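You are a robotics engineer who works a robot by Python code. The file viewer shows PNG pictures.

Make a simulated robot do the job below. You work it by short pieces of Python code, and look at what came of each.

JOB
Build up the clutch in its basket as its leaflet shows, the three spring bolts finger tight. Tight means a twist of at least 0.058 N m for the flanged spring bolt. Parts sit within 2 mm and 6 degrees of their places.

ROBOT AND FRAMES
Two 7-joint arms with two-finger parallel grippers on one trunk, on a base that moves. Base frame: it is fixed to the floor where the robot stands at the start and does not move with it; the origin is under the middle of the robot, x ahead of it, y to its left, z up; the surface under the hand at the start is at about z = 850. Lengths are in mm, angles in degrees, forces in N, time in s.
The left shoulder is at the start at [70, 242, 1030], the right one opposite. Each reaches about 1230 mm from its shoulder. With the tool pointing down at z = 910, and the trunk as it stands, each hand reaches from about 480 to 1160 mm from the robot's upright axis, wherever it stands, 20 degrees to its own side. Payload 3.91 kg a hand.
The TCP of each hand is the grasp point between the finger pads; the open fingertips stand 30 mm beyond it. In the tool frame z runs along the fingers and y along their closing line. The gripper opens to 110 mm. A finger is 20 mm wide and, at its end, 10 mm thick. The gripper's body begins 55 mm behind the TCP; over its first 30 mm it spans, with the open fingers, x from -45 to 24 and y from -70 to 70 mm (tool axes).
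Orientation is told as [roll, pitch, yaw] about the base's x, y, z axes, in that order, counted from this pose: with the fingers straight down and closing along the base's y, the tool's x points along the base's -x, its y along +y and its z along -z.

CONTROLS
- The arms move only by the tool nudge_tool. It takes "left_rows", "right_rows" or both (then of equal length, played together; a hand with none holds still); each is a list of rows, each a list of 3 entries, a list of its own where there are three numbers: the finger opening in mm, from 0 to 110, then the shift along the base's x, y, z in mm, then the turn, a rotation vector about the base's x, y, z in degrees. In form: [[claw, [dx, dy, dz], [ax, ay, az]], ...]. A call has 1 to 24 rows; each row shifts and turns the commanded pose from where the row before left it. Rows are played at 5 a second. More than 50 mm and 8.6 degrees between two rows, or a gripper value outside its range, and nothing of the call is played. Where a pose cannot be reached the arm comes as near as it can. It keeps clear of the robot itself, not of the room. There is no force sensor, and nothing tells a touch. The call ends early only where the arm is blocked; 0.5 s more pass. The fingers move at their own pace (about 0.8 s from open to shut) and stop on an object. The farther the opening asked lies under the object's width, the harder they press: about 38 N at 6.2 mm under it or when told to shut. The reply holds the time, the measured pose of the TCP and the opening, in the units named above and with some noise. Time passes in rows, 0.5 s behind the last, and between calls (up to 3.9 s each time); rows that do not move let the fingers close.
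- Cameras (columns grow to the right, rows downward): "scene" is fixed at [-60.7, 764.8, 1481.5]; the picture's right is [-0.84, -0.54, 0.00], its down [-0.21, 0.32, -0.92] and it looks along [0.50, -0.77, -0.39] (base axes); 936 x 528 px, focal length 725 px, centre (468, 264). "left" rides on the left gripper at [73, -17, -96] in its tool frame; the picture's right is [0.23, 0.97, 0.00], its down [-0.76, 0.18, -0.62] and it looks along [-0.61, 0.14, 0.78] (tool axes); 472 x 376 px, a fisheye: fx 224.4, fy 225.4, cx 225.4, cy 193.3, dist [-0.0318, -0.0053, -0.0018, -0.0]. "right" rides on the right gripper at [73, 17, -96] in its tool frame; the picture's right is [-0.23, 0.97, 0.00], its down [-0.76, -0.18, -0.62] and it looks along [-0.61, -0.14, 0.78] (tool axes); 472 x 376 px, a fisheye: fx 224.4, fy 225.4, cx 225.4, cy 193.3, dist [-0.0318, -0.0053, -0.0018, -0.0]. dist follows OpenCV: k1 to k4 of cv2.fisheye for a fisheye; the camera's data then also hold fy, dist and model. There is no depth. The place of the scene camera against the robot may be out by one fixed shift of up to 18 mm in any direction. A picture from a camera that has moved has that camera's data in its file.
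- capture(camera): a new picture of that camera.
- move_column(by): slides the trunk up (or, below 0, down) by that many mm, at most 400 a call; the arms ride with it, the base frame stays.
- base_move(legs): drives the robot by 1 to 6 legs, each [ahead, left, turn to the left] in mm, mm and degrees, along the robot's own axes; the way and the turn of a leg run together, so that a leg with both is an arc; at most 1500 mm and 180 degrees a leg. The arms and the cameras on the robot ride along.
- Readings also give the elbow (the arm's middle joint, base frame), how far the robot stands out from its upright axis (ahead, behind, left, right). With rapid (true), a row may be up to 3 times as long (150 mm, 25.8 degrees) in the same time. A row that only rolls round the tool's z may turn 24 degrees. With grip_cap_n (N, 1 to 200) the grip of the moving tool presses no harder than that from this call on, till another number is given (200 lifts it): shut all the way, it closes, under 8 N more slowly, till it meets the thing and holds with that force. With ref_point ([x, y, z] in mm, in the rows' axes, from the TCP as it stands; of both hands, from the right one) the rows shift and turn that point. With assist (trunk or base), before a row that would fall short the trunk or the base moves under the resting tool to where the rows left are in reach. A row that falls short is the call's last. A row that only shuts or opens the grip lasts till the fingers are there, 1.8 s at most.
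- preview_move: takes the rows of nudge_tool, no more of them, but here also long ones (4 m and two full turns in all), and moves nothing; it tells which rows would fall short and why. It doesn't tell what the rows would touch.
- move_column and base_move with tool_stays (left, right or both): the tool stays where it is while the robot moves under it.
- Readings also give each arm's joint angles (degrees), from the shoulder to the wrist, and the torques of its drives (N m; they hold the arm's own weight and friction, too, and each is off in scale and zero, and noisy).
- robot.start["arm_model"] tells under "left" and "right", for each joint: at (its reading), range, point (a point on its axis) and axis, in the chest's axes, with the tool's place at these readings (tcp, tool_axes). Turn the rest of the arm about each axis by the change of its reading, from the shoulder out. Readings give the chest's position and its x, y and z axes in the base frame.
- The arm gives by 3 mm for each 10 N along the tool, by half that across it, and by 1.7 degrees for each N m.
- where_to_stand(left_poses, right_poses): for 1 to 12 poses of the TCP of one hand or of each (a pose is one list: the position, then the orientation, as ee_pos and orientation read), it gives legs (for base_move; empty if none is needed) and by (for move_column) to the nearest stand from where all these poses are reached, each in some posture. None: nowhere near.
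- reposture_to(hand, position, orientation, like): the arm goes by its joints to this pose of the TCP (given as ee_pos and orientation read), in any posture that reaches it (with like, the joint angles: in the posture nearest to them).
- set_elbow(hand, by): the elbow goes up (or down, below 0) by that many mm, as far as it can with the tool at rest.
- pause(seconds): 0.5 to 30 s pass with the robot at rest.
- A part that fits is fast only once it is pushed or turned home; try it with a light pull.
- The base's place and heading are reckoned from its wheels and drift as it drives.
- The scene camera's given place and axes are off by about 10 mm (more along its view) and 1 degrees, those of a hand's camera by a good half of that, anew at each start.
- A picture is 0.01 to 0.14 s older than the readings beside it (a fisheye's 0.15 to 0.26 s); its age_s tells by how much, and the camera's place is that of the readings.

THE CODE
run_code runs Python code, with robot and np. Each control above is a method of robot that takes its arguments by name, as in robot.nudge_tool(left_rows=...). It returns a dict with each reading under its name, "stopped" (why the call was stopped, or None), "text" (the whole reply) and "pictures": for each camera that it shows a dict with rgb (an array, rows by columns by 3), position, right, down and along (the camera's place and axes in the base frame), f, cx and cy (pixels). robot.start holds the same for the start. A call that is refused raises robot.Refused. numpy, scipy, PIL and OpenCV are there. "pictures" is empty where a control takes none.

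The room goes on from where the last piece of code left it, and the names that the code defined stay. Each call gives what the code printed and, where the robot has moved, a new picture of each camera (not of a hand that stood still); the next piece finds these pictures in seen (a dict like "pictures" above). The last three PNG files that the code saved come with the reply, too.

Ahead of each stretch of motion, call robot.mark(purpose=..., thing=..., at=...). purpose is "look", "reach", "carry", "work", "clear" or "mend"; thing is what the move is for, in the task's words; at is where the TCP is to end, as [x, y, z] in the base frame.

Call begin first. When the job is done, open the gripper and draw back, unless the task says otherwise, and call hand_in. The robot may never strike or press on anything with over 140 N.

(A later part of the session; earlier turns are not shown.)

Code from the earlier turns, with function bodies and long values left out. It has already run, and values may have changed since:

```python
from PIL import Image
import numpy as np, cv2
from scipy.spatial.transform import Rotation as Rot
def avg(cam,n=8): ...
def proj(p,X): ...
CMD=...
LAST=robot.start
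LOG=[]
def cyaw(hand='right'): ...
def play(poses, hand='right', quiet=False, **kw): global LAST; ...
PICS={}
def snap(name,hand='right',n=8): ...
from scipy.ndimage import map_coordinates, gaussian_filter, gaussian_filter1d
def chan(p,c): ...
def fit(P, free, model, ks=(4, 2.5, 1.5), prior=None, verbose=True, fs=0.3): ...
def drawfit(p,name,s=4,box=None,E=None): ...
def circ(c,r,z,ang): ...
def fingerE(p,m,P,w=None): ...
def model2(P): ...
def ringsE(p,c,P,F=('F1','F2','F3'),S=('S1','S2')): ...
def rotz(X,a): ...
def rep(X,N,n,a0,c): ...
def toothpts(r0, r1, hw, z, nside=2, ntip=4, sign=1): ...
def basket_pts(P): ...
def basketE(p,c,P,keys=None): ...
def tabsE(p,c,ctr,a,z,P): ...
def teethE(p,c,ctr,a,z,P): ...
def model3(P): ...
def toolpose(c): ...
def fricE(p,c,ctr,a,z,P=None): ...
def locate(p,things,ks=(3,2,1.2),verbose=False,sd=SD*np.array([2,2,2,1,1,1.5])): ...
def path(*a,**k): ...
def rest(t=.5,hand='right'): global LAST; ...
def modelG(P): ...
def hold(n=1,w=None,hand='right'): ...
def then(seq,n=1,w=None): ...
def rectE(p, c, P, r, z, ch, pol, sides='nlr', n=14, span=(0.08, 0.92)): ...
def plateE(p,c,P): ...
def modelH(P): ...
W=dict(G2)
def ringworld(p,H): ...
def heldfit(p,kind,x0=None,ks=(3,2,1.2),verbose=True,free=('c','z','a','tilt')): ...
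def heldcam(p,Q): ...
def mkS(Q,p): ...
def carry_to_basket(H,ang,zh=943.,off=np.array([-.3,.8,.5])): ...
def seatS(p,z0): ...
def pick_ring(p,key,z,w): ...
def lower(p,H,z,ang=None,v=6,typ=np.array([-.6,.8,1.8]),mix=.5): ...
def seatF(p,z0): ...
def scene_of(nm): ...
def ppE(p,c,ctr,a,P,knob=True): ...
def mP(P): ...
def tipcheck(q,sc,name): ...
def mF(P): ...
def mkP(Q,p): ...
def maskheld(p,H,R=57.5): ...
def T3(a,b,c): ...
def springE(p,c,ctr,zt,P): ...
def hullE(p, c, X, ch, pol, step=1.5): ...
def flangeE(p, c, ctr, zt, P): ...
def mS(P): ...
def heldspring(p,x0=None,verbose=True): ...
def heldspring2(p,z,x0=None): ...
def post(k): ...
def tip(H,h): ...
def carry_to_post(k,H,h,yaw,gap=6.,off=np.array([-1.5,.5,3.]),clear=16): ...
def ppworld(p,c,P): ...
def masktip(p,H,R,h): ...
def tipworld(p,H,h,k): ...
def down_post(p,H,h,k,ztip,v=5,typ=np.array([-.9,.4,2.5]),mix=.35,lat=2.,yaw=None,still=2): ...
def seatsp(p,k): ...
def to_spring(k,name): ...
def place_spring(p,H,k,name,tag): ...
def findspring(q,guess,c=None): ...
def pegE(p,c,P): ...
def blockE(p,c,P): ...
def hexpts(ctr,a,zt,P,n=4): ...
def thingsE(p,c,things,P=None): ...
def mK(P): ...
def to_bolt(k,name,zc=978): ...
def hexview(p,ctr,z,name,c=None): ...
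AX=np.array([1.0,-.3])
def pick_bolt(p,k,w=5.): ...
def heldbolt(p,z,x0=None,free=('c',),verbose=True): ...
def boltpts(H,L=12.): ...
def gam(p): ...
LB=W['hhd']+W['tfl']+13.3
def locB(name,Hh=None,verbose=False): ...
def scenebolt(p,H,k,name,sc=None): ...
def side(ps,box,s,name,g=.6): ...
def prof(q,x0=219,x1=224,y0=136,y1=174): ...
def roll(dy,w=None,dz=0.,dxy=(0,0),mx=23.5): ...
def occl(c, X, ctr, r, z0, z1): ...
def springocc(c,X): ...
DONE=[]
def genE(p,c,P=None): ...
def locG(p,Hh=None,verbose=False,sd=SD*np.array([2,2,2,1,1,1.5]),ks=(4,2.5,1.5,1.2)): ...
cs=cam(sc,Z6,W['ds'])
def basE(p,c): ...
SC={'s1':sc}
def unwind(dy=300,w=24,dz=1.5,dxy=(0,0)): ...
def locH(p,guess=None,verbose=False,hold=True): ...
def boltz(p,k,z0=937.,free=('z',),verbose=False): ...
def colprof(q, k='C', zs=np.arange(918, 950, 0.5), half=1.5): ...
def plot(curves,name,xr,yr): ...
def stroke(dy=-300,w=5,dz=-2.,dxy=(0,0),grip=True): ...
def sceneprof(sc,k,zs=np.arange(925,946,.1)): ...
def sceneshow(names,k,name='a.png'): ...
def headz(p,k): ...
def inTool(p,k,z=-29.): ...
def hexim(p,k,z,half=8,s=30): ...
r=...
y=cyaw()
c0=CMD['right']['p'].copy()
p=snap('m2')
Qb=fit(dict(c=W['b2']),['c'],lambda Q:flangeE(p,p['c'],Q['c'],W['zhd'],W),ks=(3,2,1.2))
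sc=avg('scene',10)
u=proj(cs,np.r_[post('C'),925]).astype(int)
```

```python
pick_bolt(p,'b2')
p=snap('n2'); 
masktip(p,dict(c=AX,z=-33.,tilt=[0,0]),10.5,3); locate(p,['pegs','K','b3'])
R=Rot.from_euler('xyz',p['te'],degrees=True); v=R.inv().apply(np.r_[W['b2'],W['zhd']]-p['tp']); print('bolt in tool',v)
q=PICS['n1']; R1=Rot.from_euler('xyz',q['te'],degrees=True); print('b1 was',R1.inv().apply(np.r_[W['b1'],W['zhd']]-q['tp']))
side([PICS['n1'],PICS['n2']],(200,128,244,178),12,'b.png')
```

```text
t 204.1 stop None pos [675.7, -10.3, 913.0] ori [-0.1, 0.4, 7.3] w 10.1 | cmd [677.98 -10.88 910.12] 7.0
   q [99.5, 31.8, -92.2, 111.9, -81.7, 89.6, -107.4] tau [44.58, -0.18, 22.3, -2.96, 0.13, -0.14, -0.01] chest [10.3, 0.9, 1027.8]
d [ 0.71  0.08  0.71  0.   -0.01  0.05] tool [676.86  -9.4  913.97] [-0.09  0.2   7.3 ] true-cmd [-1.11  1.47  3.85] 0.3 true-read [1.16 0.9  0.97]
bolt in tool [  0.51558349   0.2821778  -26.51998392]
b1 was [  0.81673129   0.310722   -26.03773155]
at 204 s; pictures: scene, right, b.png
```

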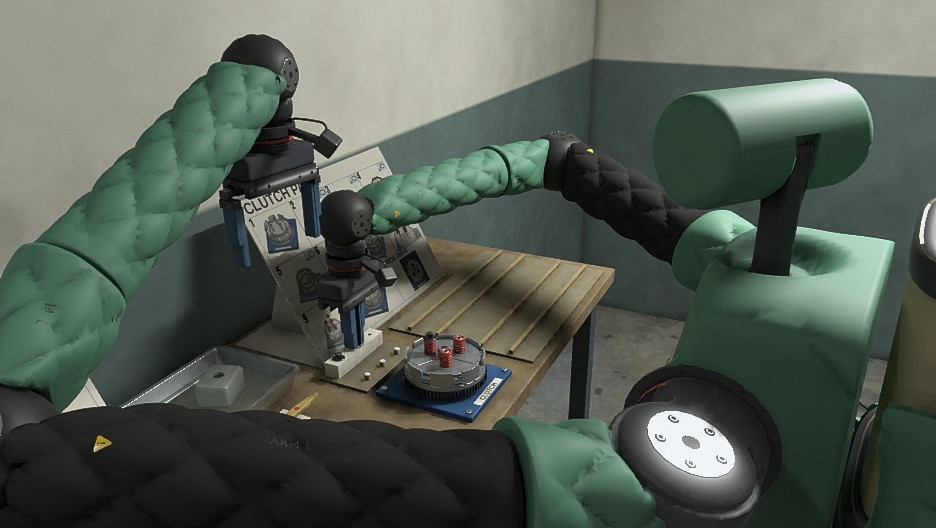

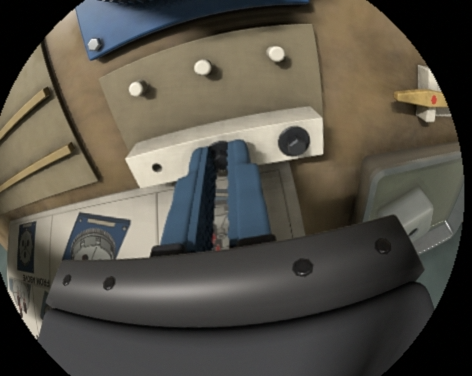

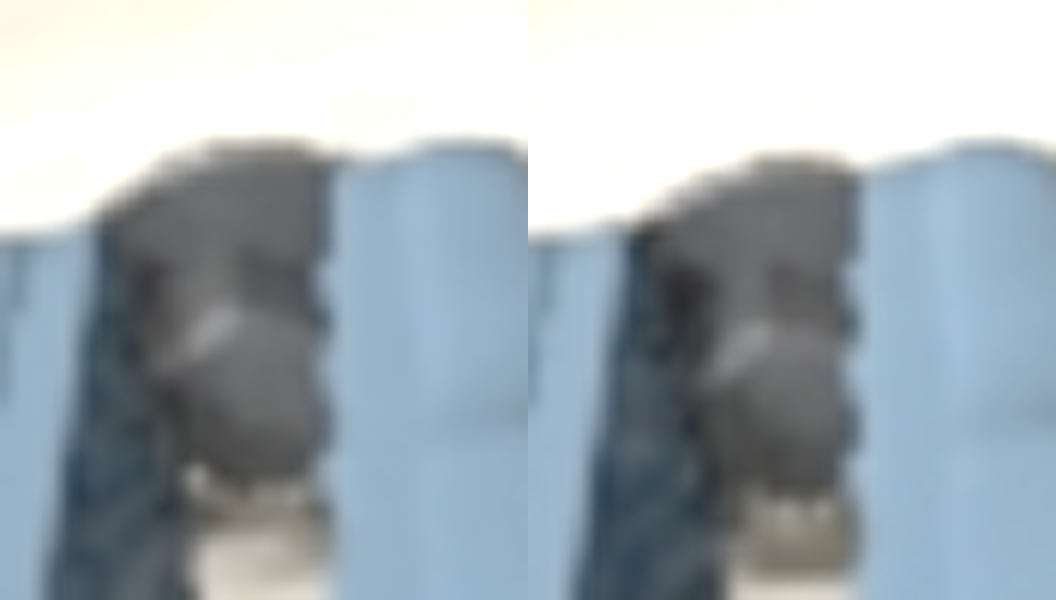

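```python
def carry_bolt(k,name,z=979):
    c0=CMD['right']['p'].copy(); T=np.r_[post(k),z]-[-.5,-.3,2.4]-rotz([.6,0,0],67)
    robot.mark(purpose='carry',thing=name,at=[float(post(k)[0]),float(post(k)[1]),964])
    seq=path([[c0[0],c0[1],980],np.r_[T[:2],997],T],yaw=67,rad=20,v=26,yr=(.22,.92))
    for s in seq:
        for q in DONE:
            if np.linalg.norm(s[0][:2]-post(q))<16: assert s[0][2]-46>939,(s,q)
    return play(then(seq,2))
carry_bolt('A','second spring bolt')
p=snap('o2'); locH(p); 
print(prof(PICS['o1c'])); print(prof(p))
side([PICS['o1c'],PICS['o2']],(200,128,244,178),12,'b.png')
H2=dict(c=np.array([.6,.1]),z=-26.04,tilt=np.zeros(2)); tipworld(p,H2,LB,'A'); scenebolt(p,H2,'A','a.png')
```

```text
t 207.4 stop None pos [498.4, -52.2, 978.9] ori [0.1, 0.1, 67.0] w 10.1 | cmd [499.29 -54.55 976.6 ] 67.0
   q [100.6, 38.6, -81.7, 133.6, -74.1, 95.1, -150.8] tau [38.86, -0.2, 18.0, -4.87, 0.14, 0.04, 0.08] chest [8.8, 0.2, 1032.8]
n 185 d [ 0.27 -1.29 -0.65  0.5   0.03  0.11] tool [498.78 -54.76 979.21] [ 0.2  -0.37 67.2 ] true-cmd [-0.52 -0.21  2.61] 0.2 true-read [ 0.38 -2.56  0.31]
[ 92 136 202 161 100  69  46  40  41  41  40  40  39  38  39  39  42  61
  87  82  61  45  42  42  41  41  42  42  41  40  40  40  41  48  58  59
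  59  59]
[ 92  64  61  60  77 101  97  64  44  43  45  44  44  42  40  39  40  42
  53  79  84  71  51  46  46  47  47  47  46  45  45  45  45  47  55  65
  73  77]
tip [498.88 -53.82 931.26] err [-0.14  0.48]
at 207 s; pictures: scene, right, b.png, a.png
```

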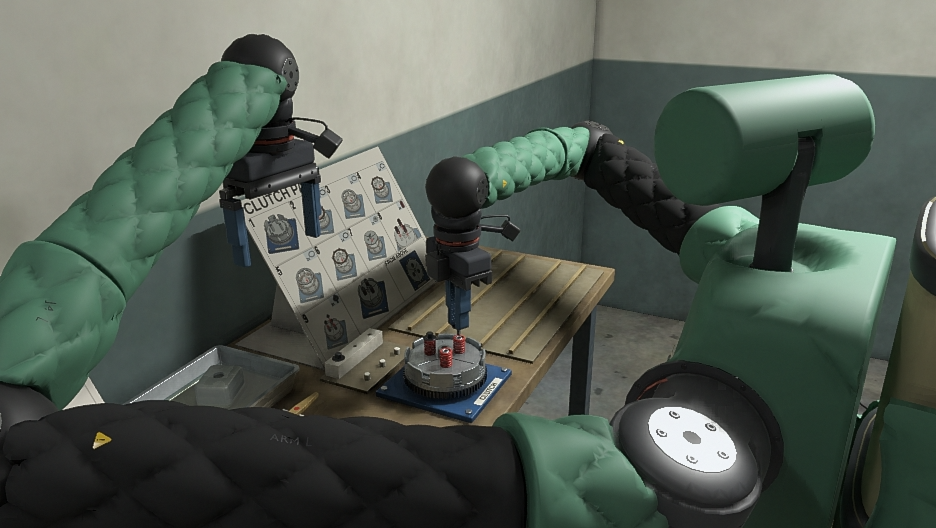

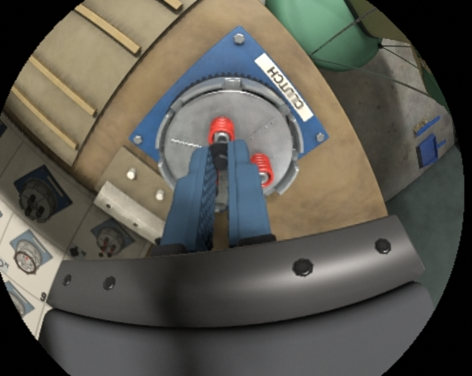

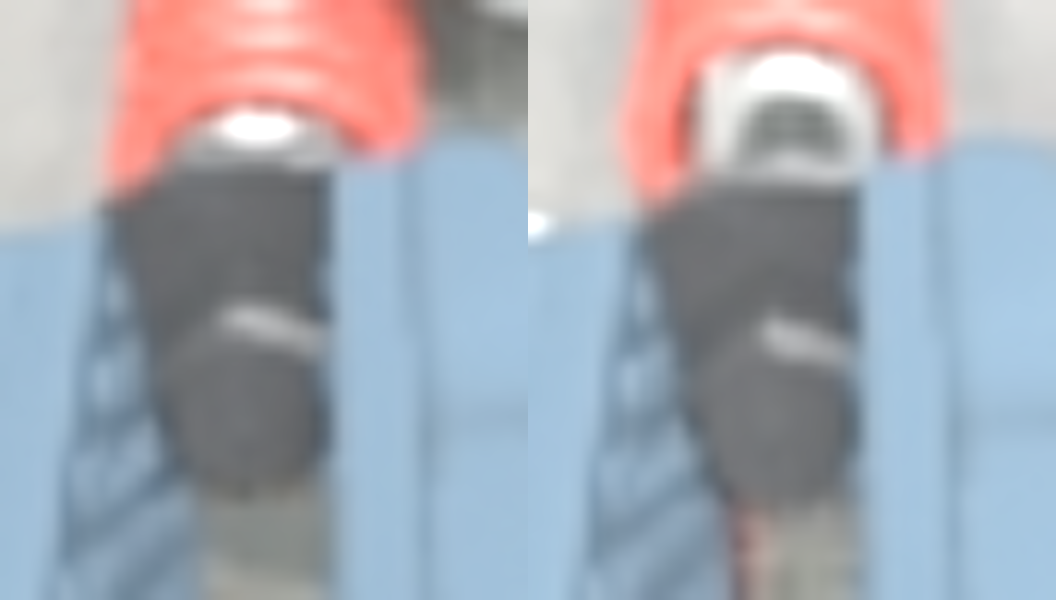

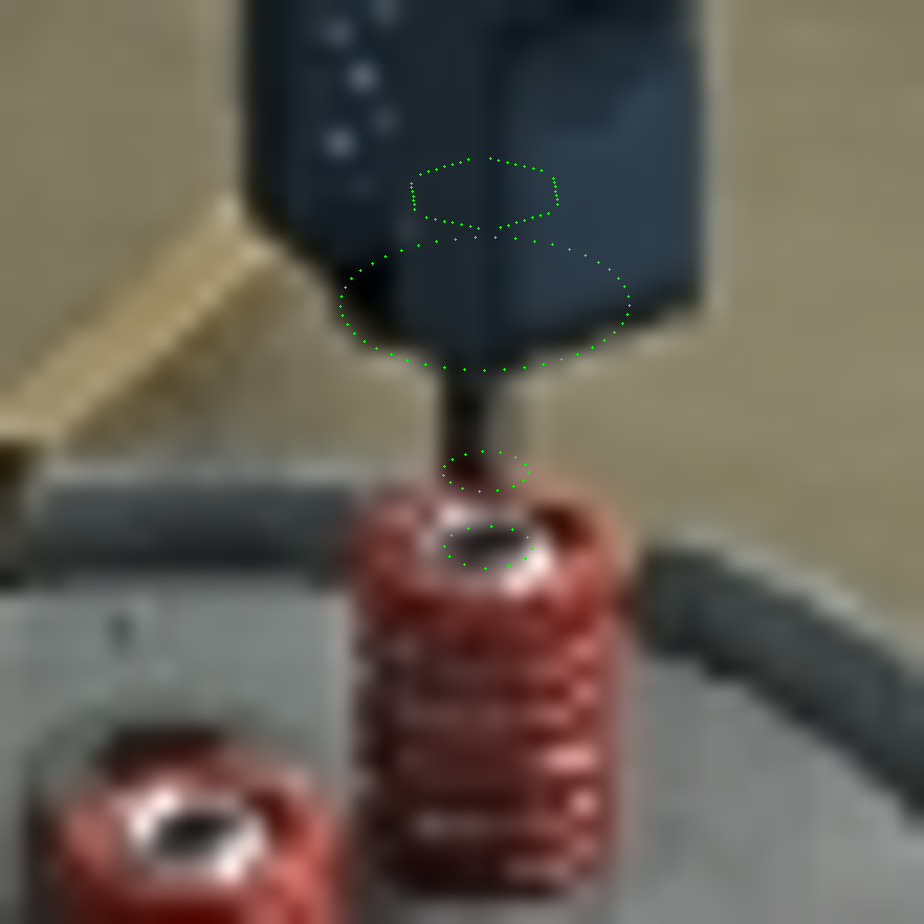

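```python
def postfit(p,k):
    gm0=p.pop('gm',None); p['gm']=np.zeros(p['rgb'].shape[:2],np.uint8); p['gm'][139:]=1
    def mk(Q):
        X,N=circ(Q['c'],W['rq'][1],W['zp'],np.arange(0,360,10.)); X2,N2=circ(Q['c'],W['rq'][0],W['zp'],np.arange(0,360,15.))
        return [(p,p['c'],X,N,'gray',-1),(p,p['c'],X2,-N2,'gray',-1)]
    Q=fit(dict(c=post(k)),['c'],mk,ks=(2,1.2),verbose=True); p['gm']=gm0; print('post seen off',np.round(Q['c']-post(k),2)); return Q['c']
p=PICS['o2']; pc=postfit(p,'A'); drawfit(p,'b.png',18,(198,118,248,168))
q=dict(p); q.pop('gm',None); masktip(q,dict(c=AX,z=-33.5,tilt=[0,0]),10.5,3); locate(q,['Pl','Bw','Bp','PP']); postfit(q,'A')
def intool(p,X):
    R=Rot.from_euler('xyz',p['te'],degrees=True); return R.inv().apply(X-p['tp'])
print(intool(p,np.r_[pc,925]),intool(q,np.r_[post('A'),925]))
print('held b1',heldbolt(dict(PICS['o1c']),-25.4)['c'],'held b2',heldbolt(dict(p),-26.4)['c'])
sc=avg('scene',12); SC['o2']=sc
def shank(sc,k,z):
    ctr=post(k); t=np.array([-cs['right'][0],-cs['right'][1]]); t/=np.linalg.norm(t); s=np.arange(-8,8,.1)
    uv=proj(cs,np.c_[ctr+s[:,None]*t,np.full(len(s),z)]); return s,map_coordinates(chan(sc,'gray'),[uv[:,1],uv[:,0]],order=3)
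plot([shank(sc,'A',z)+(str(z),) for z in (937,935,933,925)],'a.png',(-8,8),(0,220))
```

```text
n 26 mad px 0.162
   c [498.8  -54.93] +- [0.04 0.04]
post seen off [-0.23 -0.63]
d [ 0.51  0.1  -0.01  0.09  0.19 -0.12] tool [498.99 -54.17 979.33] [ 0.19  0.07 66.98] true-cmd [-0.31  0.38  2.73] -0.02 true-read [ 0.59 -1.97  0.43]
n 26 mad px 0.162
   c [498.89 -54.67] +- [0.04 0.04]
post seen off [-0.14 -0.38]
[ -0.49981275  -0.27207859 -54.20812895] [-3.11150982e-02 -2.63776023e-01 -5.43323459e+01]
n 14 mad px 0.382
   c [0.27 0.03] +- [0.1  0.33]
n 15 mad px 0.424
   c [ 2.23 -2.29] +- [0.12 0.38]
held b1 [0.26958953 0.030337  ] held b2 [ 2.22771364 -2.29068984]
at 207 s; pictures: b.png, a.png
```

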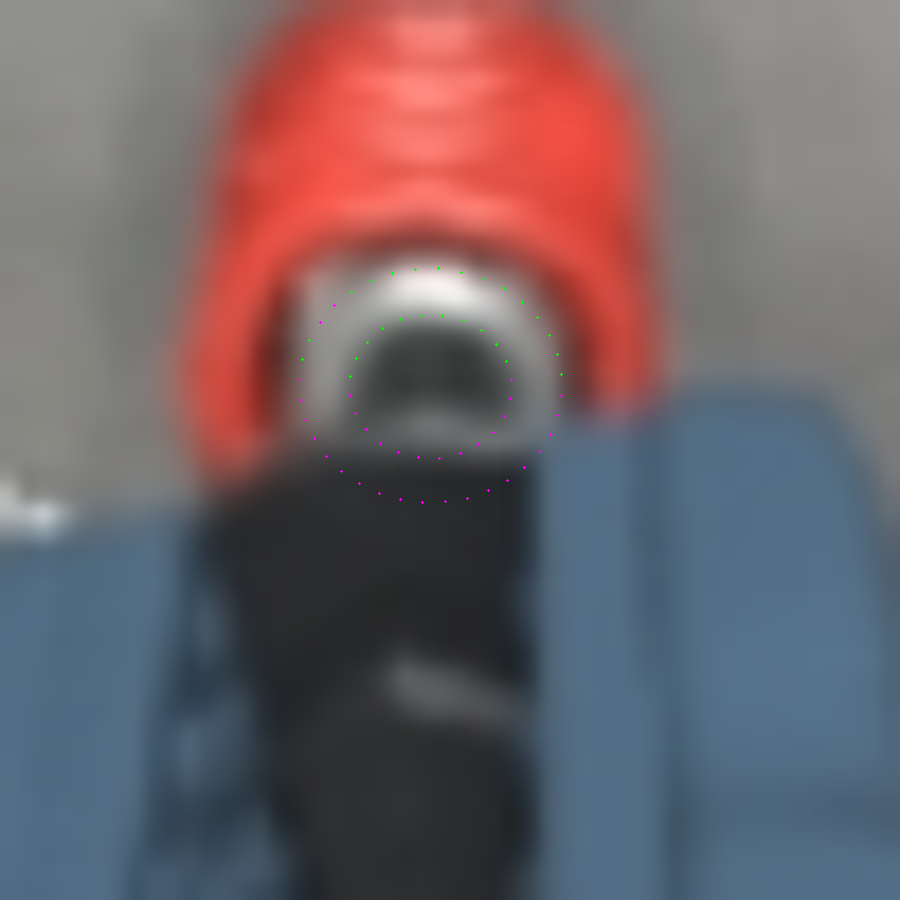

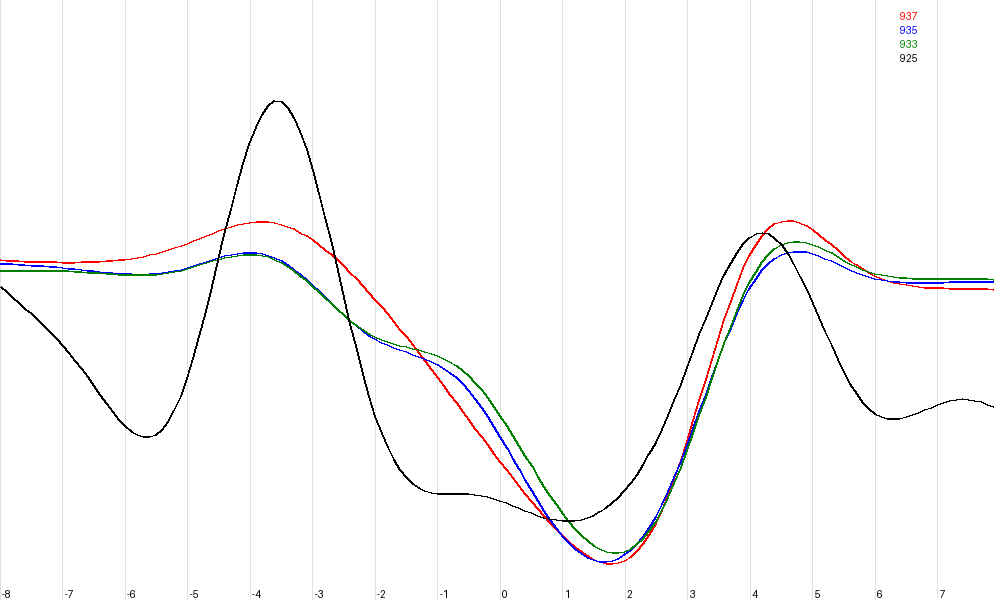

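```python
ims=[]
for n,k in (('n1','b1'),('n2','b2')):
    q=PICS[n]; X=boltpts(None,13.3)+np.r_[W[k],W['zhd']]; E=[(q,q['c'],X)]+[(q,q['c'],e[2]) for e in blockE(q,q['c'],W)]
    drawfit(q,'tmp.png',10,(196,122,250,182),E=E); ims.append(np.array(Image.open('tmp.png')))
Image.fromarray(np.concatenate(ims,1)).save('b.png')
u=proj(cs,np.r_[post('A'),938]).astype(int); side([SC['o2']],(u[0]-15,u[1]-15,u[0]+15,u[1]+15),30,'a.png',g=.5)
for z in np.arange(929,942,1.5):
    s,v=shank(SC['o2'],'A',z); m=s>1.5; g=np.gradient(v); i=np.argmax(np.where(m&(s<6),g,0)); w=np.clip(g,0,None)*(np.abs(s-s[i])<1.5); print(z,round((w*s).sum()/w.sum(),2),round(v[np.abs(s)<3].min()))
```

```text
929.0 1.71 67
930.5 3.23 21
932.0 3.35 13
933.5 3.28 19
935.0 3.22 14
936.5 3.22 9
938.0 3.32 21
939.5 4.07 23
941.0 4.48 25
at 207 s; pictures: tmp.png, b.png, a.png
```

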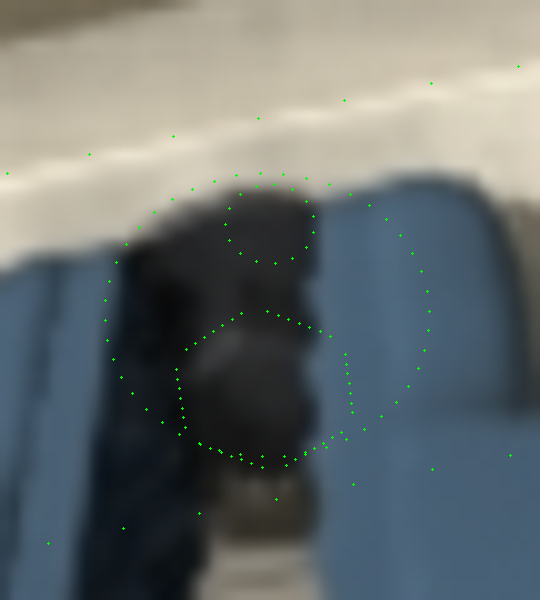

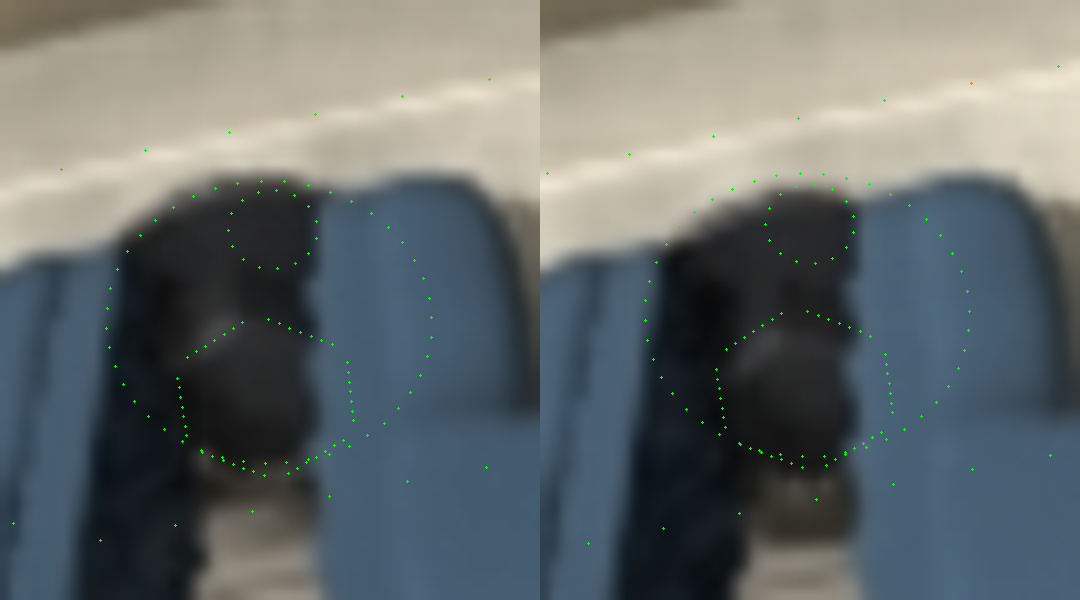

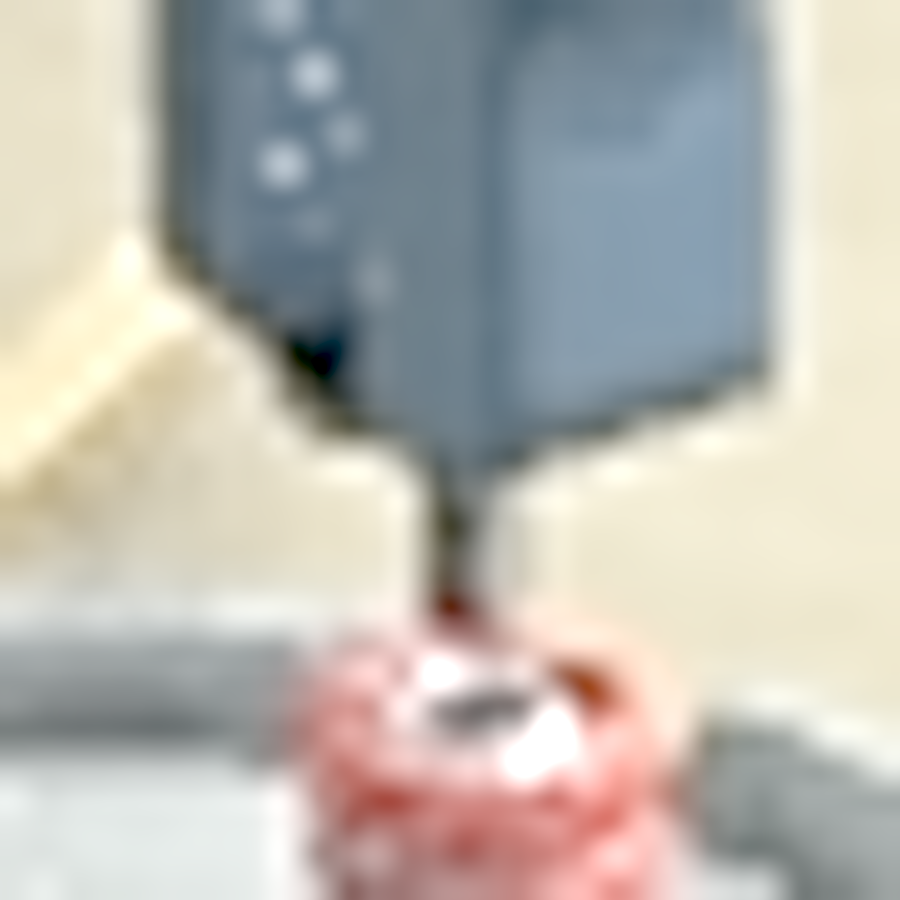

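```python
robot.mark(purpose='work',thing='second spring bolt',at=[499,-54.3,960])
c0=CMD['right']['p'].copy(); d=np.array([.1,-.45,0])
seq=[(c0+d*min(1,i*.6+.6)+[0,0,-z],67,5) for i,z in enumerate([1.6,3.6,5.4,6.8,8.,9.2])]
play(then(seq,2))
p=snap('j1'); p.pop('gm',None); masktip(p,dict(c=AX,z=-33.5,tilt=[0,0]),10.5,3); locate(p,['Pl','Bw','Bp','PP']); inTool(p,'A',-48)
print(prof(PICS['o2'])); print(prof(p))
side([PICS['o2'],p],(200,128,244,178),12,'b.png'); scenebolt(p,H2,'A','a.png')
```

```text
t 209.1 stop None pos [497.7, -54.5, 970.2] ori [0.2, 0.0, 67.0] w 10.1 | cmd [499.39 -55.   967.4 ] 67.0
   q [99.9, 38.8, -82.0, 134.0, -75.1, 94.7, -150.8] tau [37.26, -0.74, 18.29, -3.52, 0.15, 0.24, 0.15] chest [8.7, 0.3, 1032.8]
d [ 0.67 -2.11 -0.42  0.12  0.13 -0.27] tool [498.95 -55.67 969.35] [ 2.200e-01 -4.000e-02  6.686e+01] true-cmd [-0.44 -0.68  1.95] -0.14 true-read [ 1.25 -1.17 -0.85]
bolt in tool [1.27 0.29]
[ 92  64  61  60  77 101  97  64  44  43  45  44  44  42  40  39  40  42
  53  79  84  71  51  46  46  47  47  47  46  45  45  45  45  47  55  65
  73  77]
[151 126  86  90 102  98  91  62  43  42  44  43  42  41  39  38  39  41
  53  77  80  67  49  45  46  46  47  46  45  44  44  44  45  46  51  61
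  65  65]
at 209 s; pictures: scene, right, b.png, a.png
```

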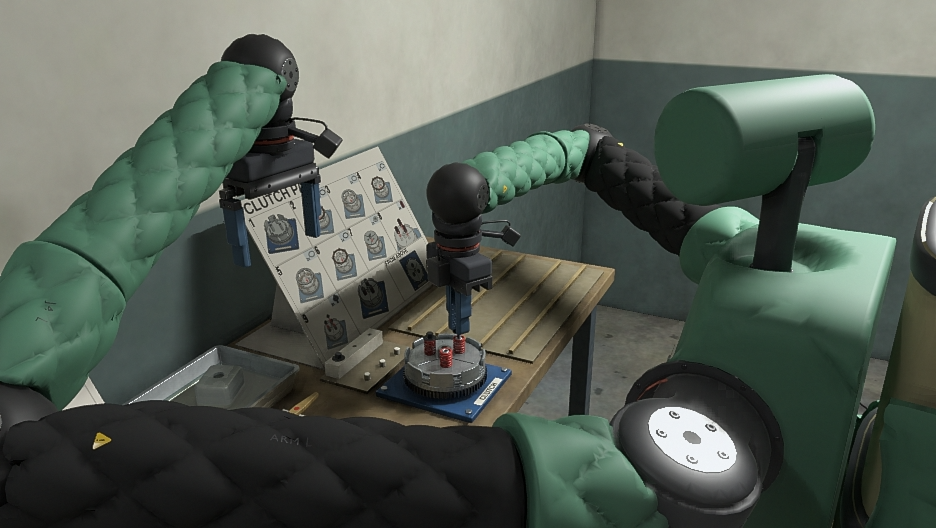

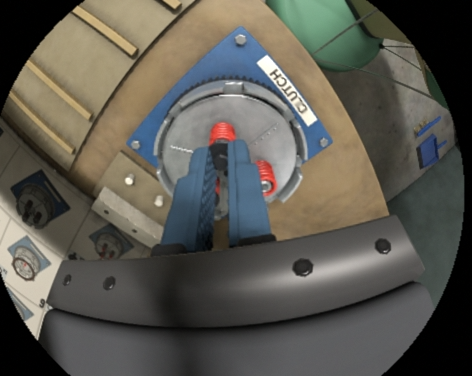

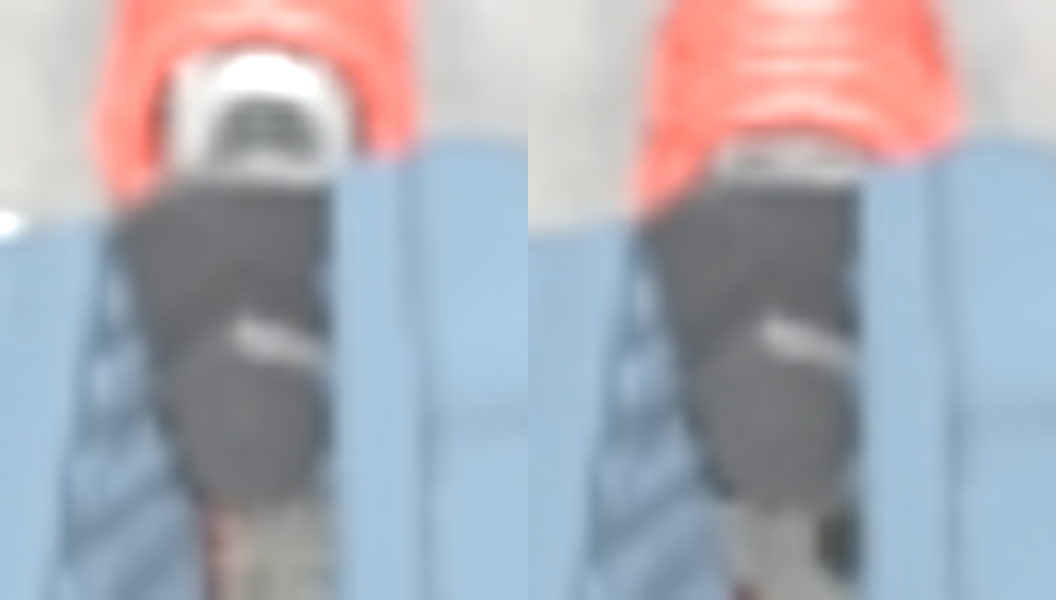

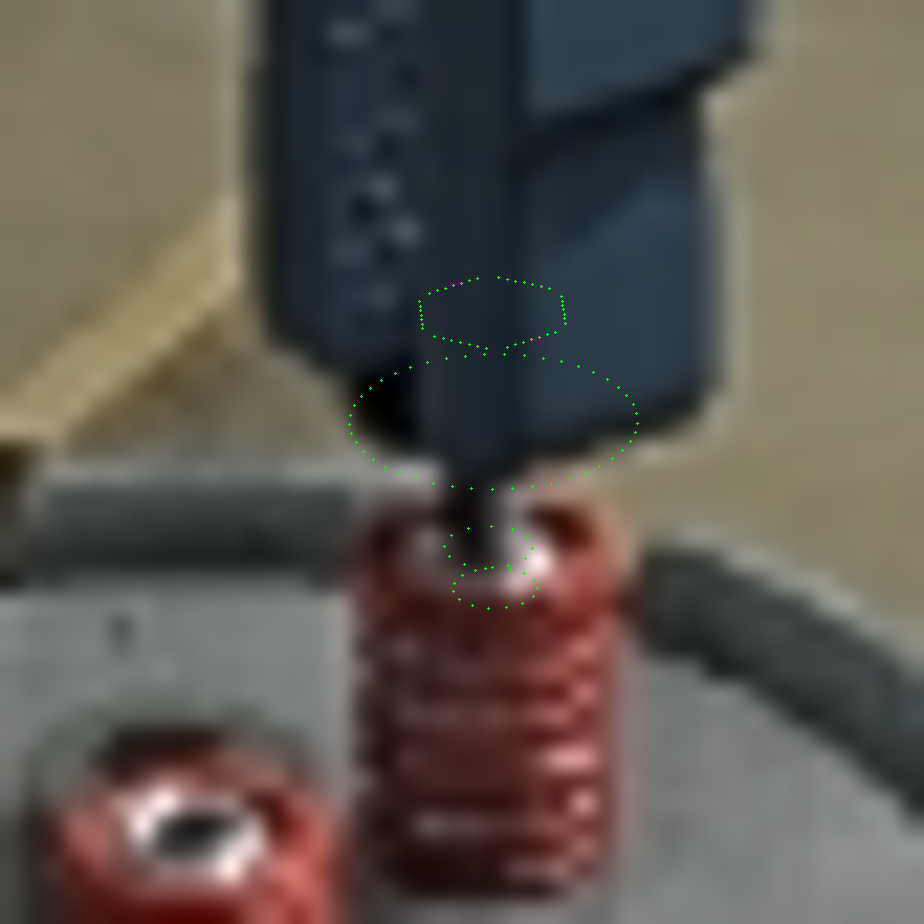

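```python
def locS(name,k):
    p=snap(name); p.pop('gm',None); masktip(p,dict(c=AX,z=-33.5,tilt=[0,0]),11,3); locate(p,['Pl','Bw','Bp','PP']); inTool(p,k); return p
c0=CMD['right']['p'].copy()
seq=[(c0+[0,.02*i,-z],67,5) for i,z in enumerate([1.5,3.2,4.8,6.2,7.4])]
play(then(seq,2))
p=locS('j2','A'); print(prof(p)); print(headz(p,'A'))
side([PICS['j1'],p],(200,128,244,178),12,'b.png'); scenebolt(p,H2,'A','a.png')
```

```text
t 210.6 stop None pos [497.3, -54.6, 965.2] ori [0.0, 0.0, 67.2] w 10.1 | cmd [499.39 -54.92 960.  ] 67.0
   q [99.3, 38.9, -82.3, 134.2, -75.8, 94.5, -150.8] tau [35.82, 0.26, 16.85, -2.44, 0.5, 0.82, 0.04] chest [9.1, 1.9, 1032.9]
d [ 0.85 -0.39 -0.43 -0.    0.02 -0.19] tool [498.6  -55.25 963.77] [ 0.08 -0.1  66.85] true-cmd [-0.79 -0.33  3.77] -0.15 true-read [ 1.3  -0.65 -1.43]
bolt in tool [ 0.99 -0.05]
[152 128 128 161 154 106  97  65  42  41  42  42  42  41  39  38  39  39
  46  70  79  70  50  45  45  45  46  46  45  43  43  44  44  47  54  59
  62  63]
(np.float64(940.6), np.float64(929.7))
at 211 s; pictures: scene, right, b.png, a.png
```

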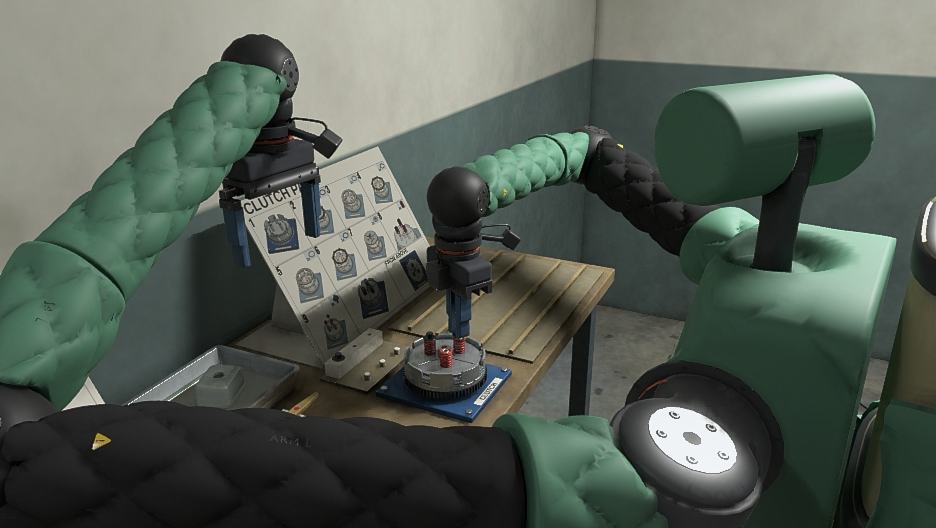

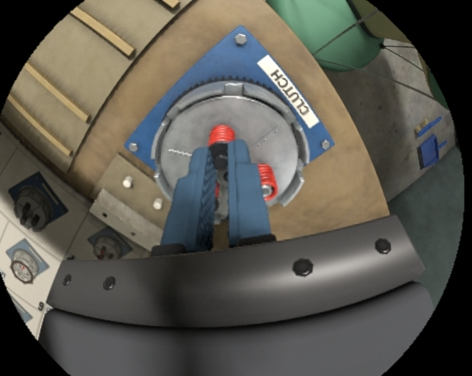

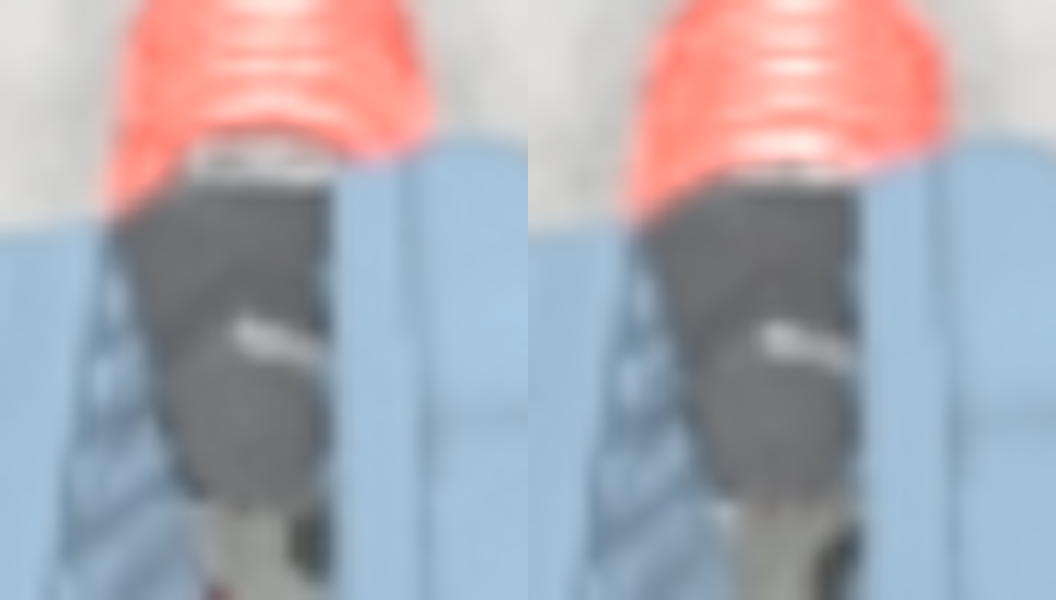

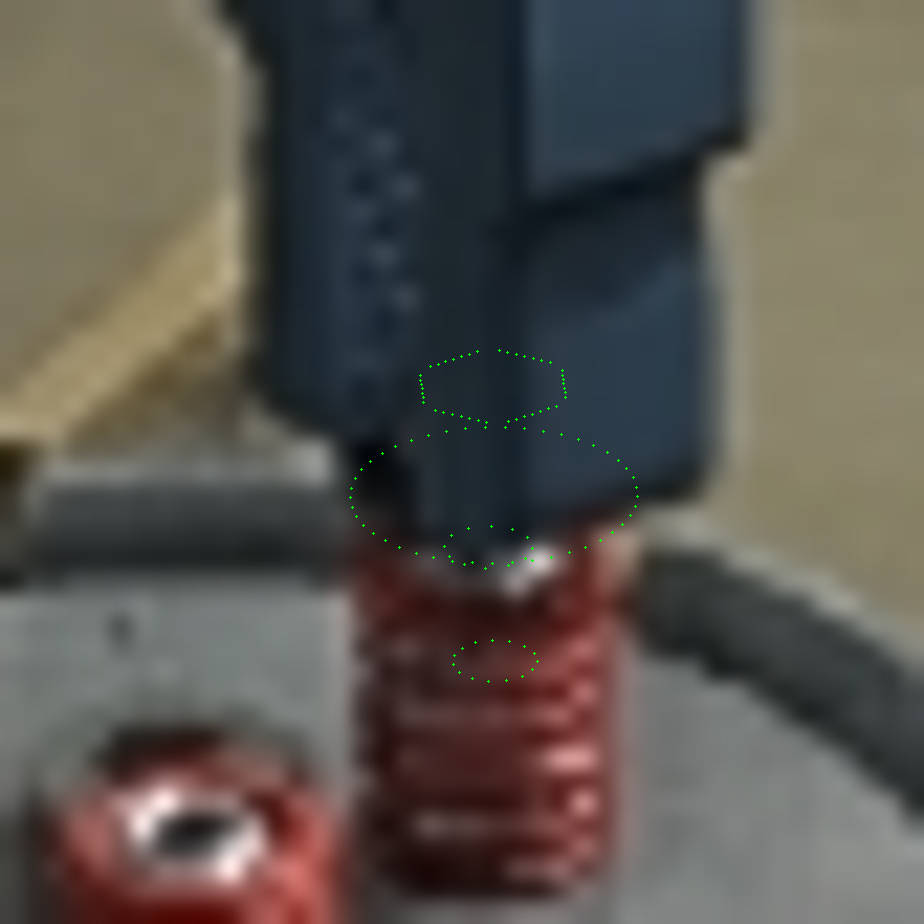

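```python
def rowsof(seq):
    p_=CMD['right']['p'].copy(); y=cyaw(); rows=[]
    for P_,Y_,W_ in seq: rows.append([float(W_),[float(v) for v in P_-p_],[0.,0.,float(Y_-y)]]); p_=P_; y=Y_
    return rows
print(robot.preview_move(right_rows=rowsof(roll(-300)))['text'][:600])
def cycle(k,tag,first=False,dxy=(0,0),w=5):
    play(then(roll(-300) if first else stroke(dz=-1.9,dxy=dxy,w=w),1))
    SC[tag]=avg('scene',10); wd=LAST['right_width']
    if wd<9.7 or LAST['stopped']: print('width changed',wd); return None
    play(then(unwind(dz=1.1),2))
    p=locS(tag,k); print('highlight z',headz(p,k)[0]); return p
p=cycle('A','A1',first=True)
if p is not None:
    e=inTool(p,'A')-[.8,0]; corr=rotz(np.r_[e,0],67)[:2]; print('corr',corr)
    side([PICS['j2'],p],(200,128,244,178),12,'b.png')
    if np.linalg.norm(e)<1.0 and p['tp'][2]>962.8:
        p=cycle('A','A2',dxy=corr*.6)
        if p is not None: side([PICS['A1'],p],(200,128,244,178),12,'b.png')
```

```text
every row is in reach
t 214.0 stop None pos [498.6, -53.3, 963.1] ori [-0.3, -0.1, 126.7] w 10.1 | cmd [499.39 -54.92 960.  ] -233.0
   q [127.5, 36.3, -111.3, 134.2, -66.9, 71.7, 142.0] tau [34.39, -4.73, 15.96, -4.29, 0.5, 0.28, 0.0] chest [8.9, 0.9, 1030.0]
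t 217.7 stop None pos [498.0, -56.7, 964.0] ori [0.1, 0.2, 67.5] w 24.1 | cmd [499.39 -54.92 961.1 ] 67.0
   q [100.1, 38.8, -82.3, 133.9, -74.9, 94.6, -151.3] tau [36.94, -0.49, 17.63, -3.91, 0.18, -0.26, -0.03] chest [9.6, -0.6, 1027.6]
d [-0.15 -0.65 -1.99  0.22 -0.01 -0.98] tool [498.61 -55.67 962.87] [ 2.100e-01 -4.000e-02  6.652e+01] true-cmd [-0.78 -0.76  1.77] -0.48 true-read [ 0.61  1.03 -1.13]
bolt in tool [1.41 0.06]
highlight z 939.4
bolt in tool [1.41 0.06]
corr [0.17941613 0.58849935]
t 221.6 stop None pos [499.4, -54.0, 962.5] ori [-0.1, 0.2, 126.7] w 10.1 | cmd [499.5  -54.56 959.2 ] -233.0
   q [126.6, 36.5, -110.3, 134.2, -67.2, 72.7, 142.2] tau [33.88, -6.95, 16.71, -2.62, 0.91, -0.55, -0.32] chest [8.5, 0.7, 1029.2]
t 225.3 stop None pos [499.5, -54.1, 962.1] ori [0.2, 0.0, 67.1] w 24.3 | cmd [499.5  -54.56 960.3 ] 67.0
   q [99.2, 38.9, -82.2, 134.1, -75.7, 94.6, -150.9] tau [37.41, -2.03, 17.69, -3.16, 0.07, -0.01, 0.16] chest [9.4, 1.4, 1031.5]
d [-0.61 -2.34 -1.12  0.21  0.04 -0.8 ] tool [499.14 -56.09 961.8 ] [ 0.3  -0.26 66.36] true-cmd [-0.36 -1.53  1.5 ] -0.64 true-read [-0.36 -1.99 -0.3 ]
bolt in tool [1.47 0.67]
highlight z 938.6
at 225 s; pictures: scene, right, b.png
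```

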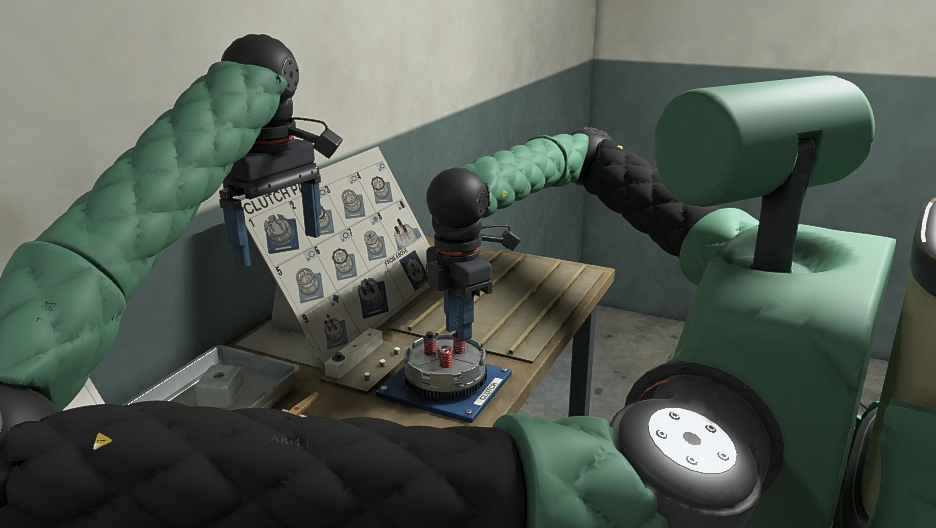

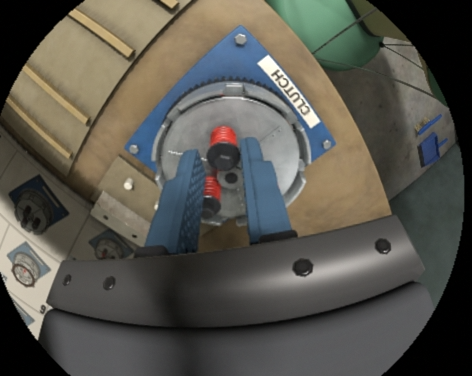

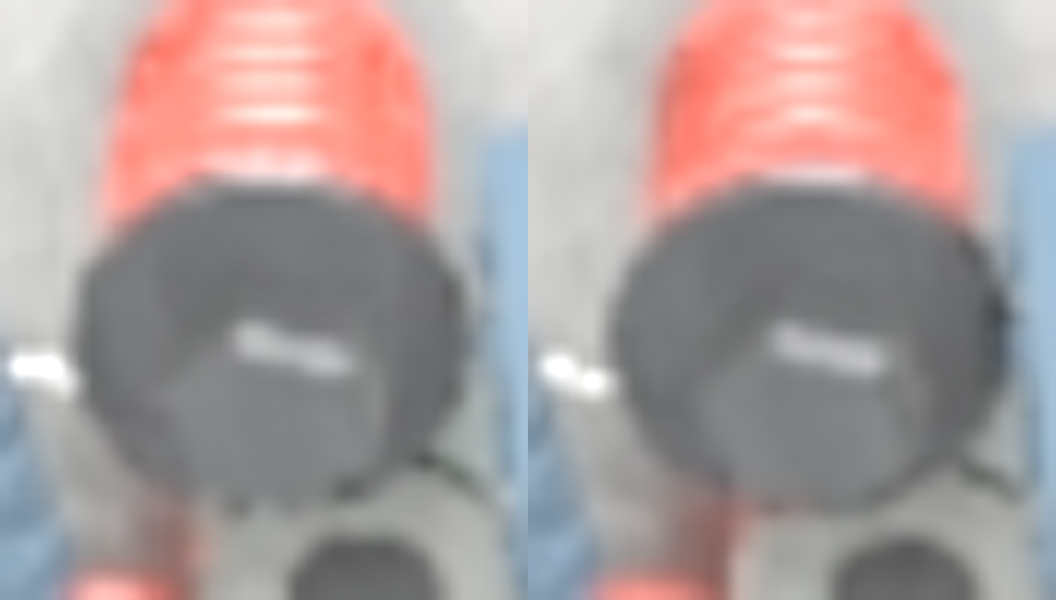

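```python
def cycle(k,tag,first=False,dxy=(0,0),w=5,dz=-1.6,up=1.1):
    play(then(roll(-300) if first else stroke(dz=dz,dxy=dxy,w=w),1))
    SC[tag]=avg('scene',10); wd=LAST['right_width']
    if wd<9.7 or LAST['stopped']: print('width changed',wd); return None
    play(then(unwind(dz=up),2))
    p=locS(tag,k); print('highlight z',headz(p,k)[0]); return p
def corr(p,k,g=.6):
    e=inTool(p,k)-[.8,0]; return rotz(np.r_[e,0],67)[:2]*g, np.linalg.norm(e)
d,e=corr(p,'A'); p=cycle('A','A3',dxy=d,dz=-1.4,up=1.1)
if p is not None:
    d,e=corr(p,'A')
    if e<1.3: p=cycle('A','A4',dxy=d,dz=-1.7,up=1.1)
side([PICS[n] for n in ('A2','A3','A4') if n in PICS],(200,128,244,178),9,'b.png')
Image.fromarray(np.concatenate([hexim(PICS[n],'A',z) for n,z in (('A2',937.8),('A3',937),('A4',936.2)) if n in PICS],1)).save('a.png')
```

```text
bolt in tool [1.47 0.67]
t 229.0 stop None pos [497.9, -54.0, 962.4] ori [0.0, 0.1, 126.9] w 10.1 | cmd [499.29 -54.03 958.9 ] -233.0
   q [126.4, 36.3, -110.2, 134.1, -67.2, 72.9, 142.3] tau [36.04, -7.1, 16.68, -5.63, 0.17, -0.73, 0.01] chest [8.5, 0.0, 1029.1]
t 232.8 stop None pos [497.9, -55.2, 963.8] ori [0.2, 0.0, 67.1] w 24.1 | cmd [499.29 -54.03 960.  ] 67.0
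   q [98.9, 38.7, -81.6, 134.0, -75.6, 95.1, -150.7] tau [38.53, -2.27, 16.97, -3.92, 0.33, -0.08, 0.11] chest [9.4, -0.0, 1029.7]
d [-1.21 -1.3  -1.78  0.24 -0.04 -0.39] tool [499.02 -55.21 962.21] [ 0.19 -0.21 66.75] true-cmd [-0.26 -1.18  2.21] -0.25 true-read [ 1.12 -0.01 -1.59]
bolt in tool [0.73 0.27]
highlight z 937.8
bolt in tool [0.73 0.27]
t 236.6 stop None pos [497.9, -53.4, 960.8] ori [0.2, 0.0, 126.9] w 9.1 | cmd [499.12 -54.01 958.3 ] -233.0
   q [125.4, 36.5, -109.4, 134.1, -67.6, 73.5, 142.6] tau [34.04, -6.37, 15.98, -6.66, 0.2, 0.01, -0.13] chest [8.9, -0.0, 1030.2]
width changed 9.1
at 237 s; pictures: scene, right, b.png, a.png
```

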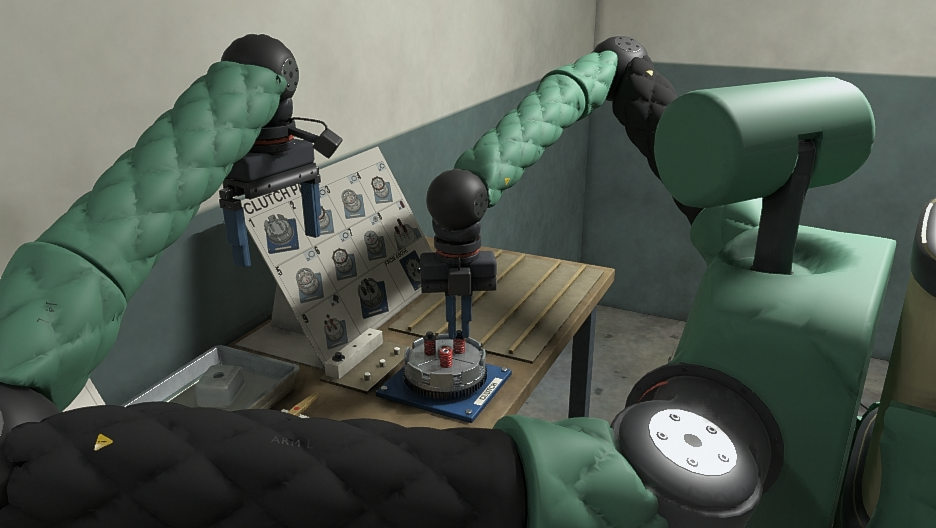

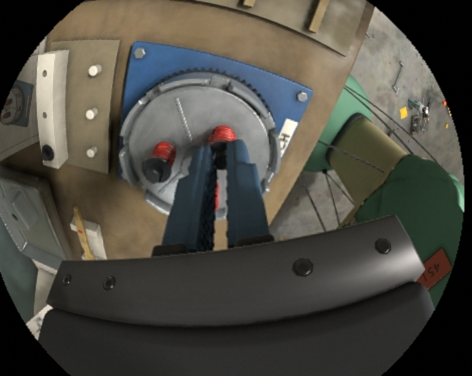

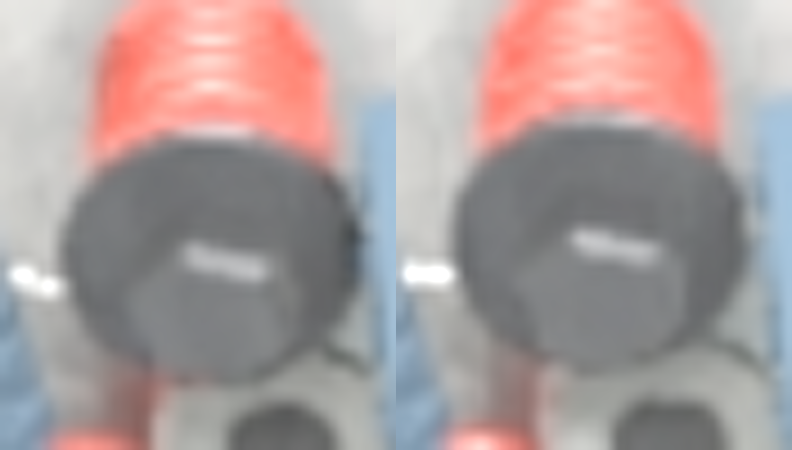

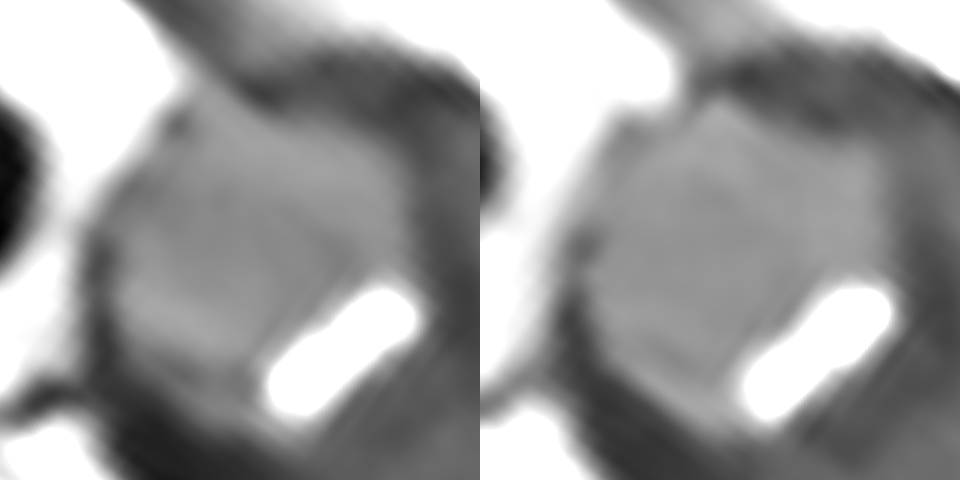

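```python
c0=CMD['right']['p'].copy(); y=cyaw()
seq1=[(c0,y-6,0),(c0,y-16,0),(c0,y-26,0)]; seq2=[(c0,y-35,0),(c0,y-43,0),(c0,y-50,0)]
print(robot.preview_move(right_rows=rowsof(seq1+seq2))['text'][:400])
p=snap('A4'); locH(p,guess=np.r_[post('A'),960.5])
nm=['A1','A2','A3','A4']; sceneshow(nm,'A'); plot([sceneprof(SC[n],'A')+(n,) for n in nm]+[sceneprof(SC['s5'],'C')+('C final',)],'c.png',(925,946),(0,160))
side([PICS['s4'],PICS['s5'],p],(200,128,244,178),9,'b.png',g=.45)
```

```text
every row is in reach
n 121 d [ 3.08 -1.58 -0.71  0.11  0.42  0.35] tool [500.18 -54.94 960.81] [  0.42  -0.46 127.18] true-cmd [ 1.06 -0.93  2.51] 0.18 true-read [ 2.28 -1.54  0.01]
at 237 s; pictures: scene, a.png, c.png, b.png
```

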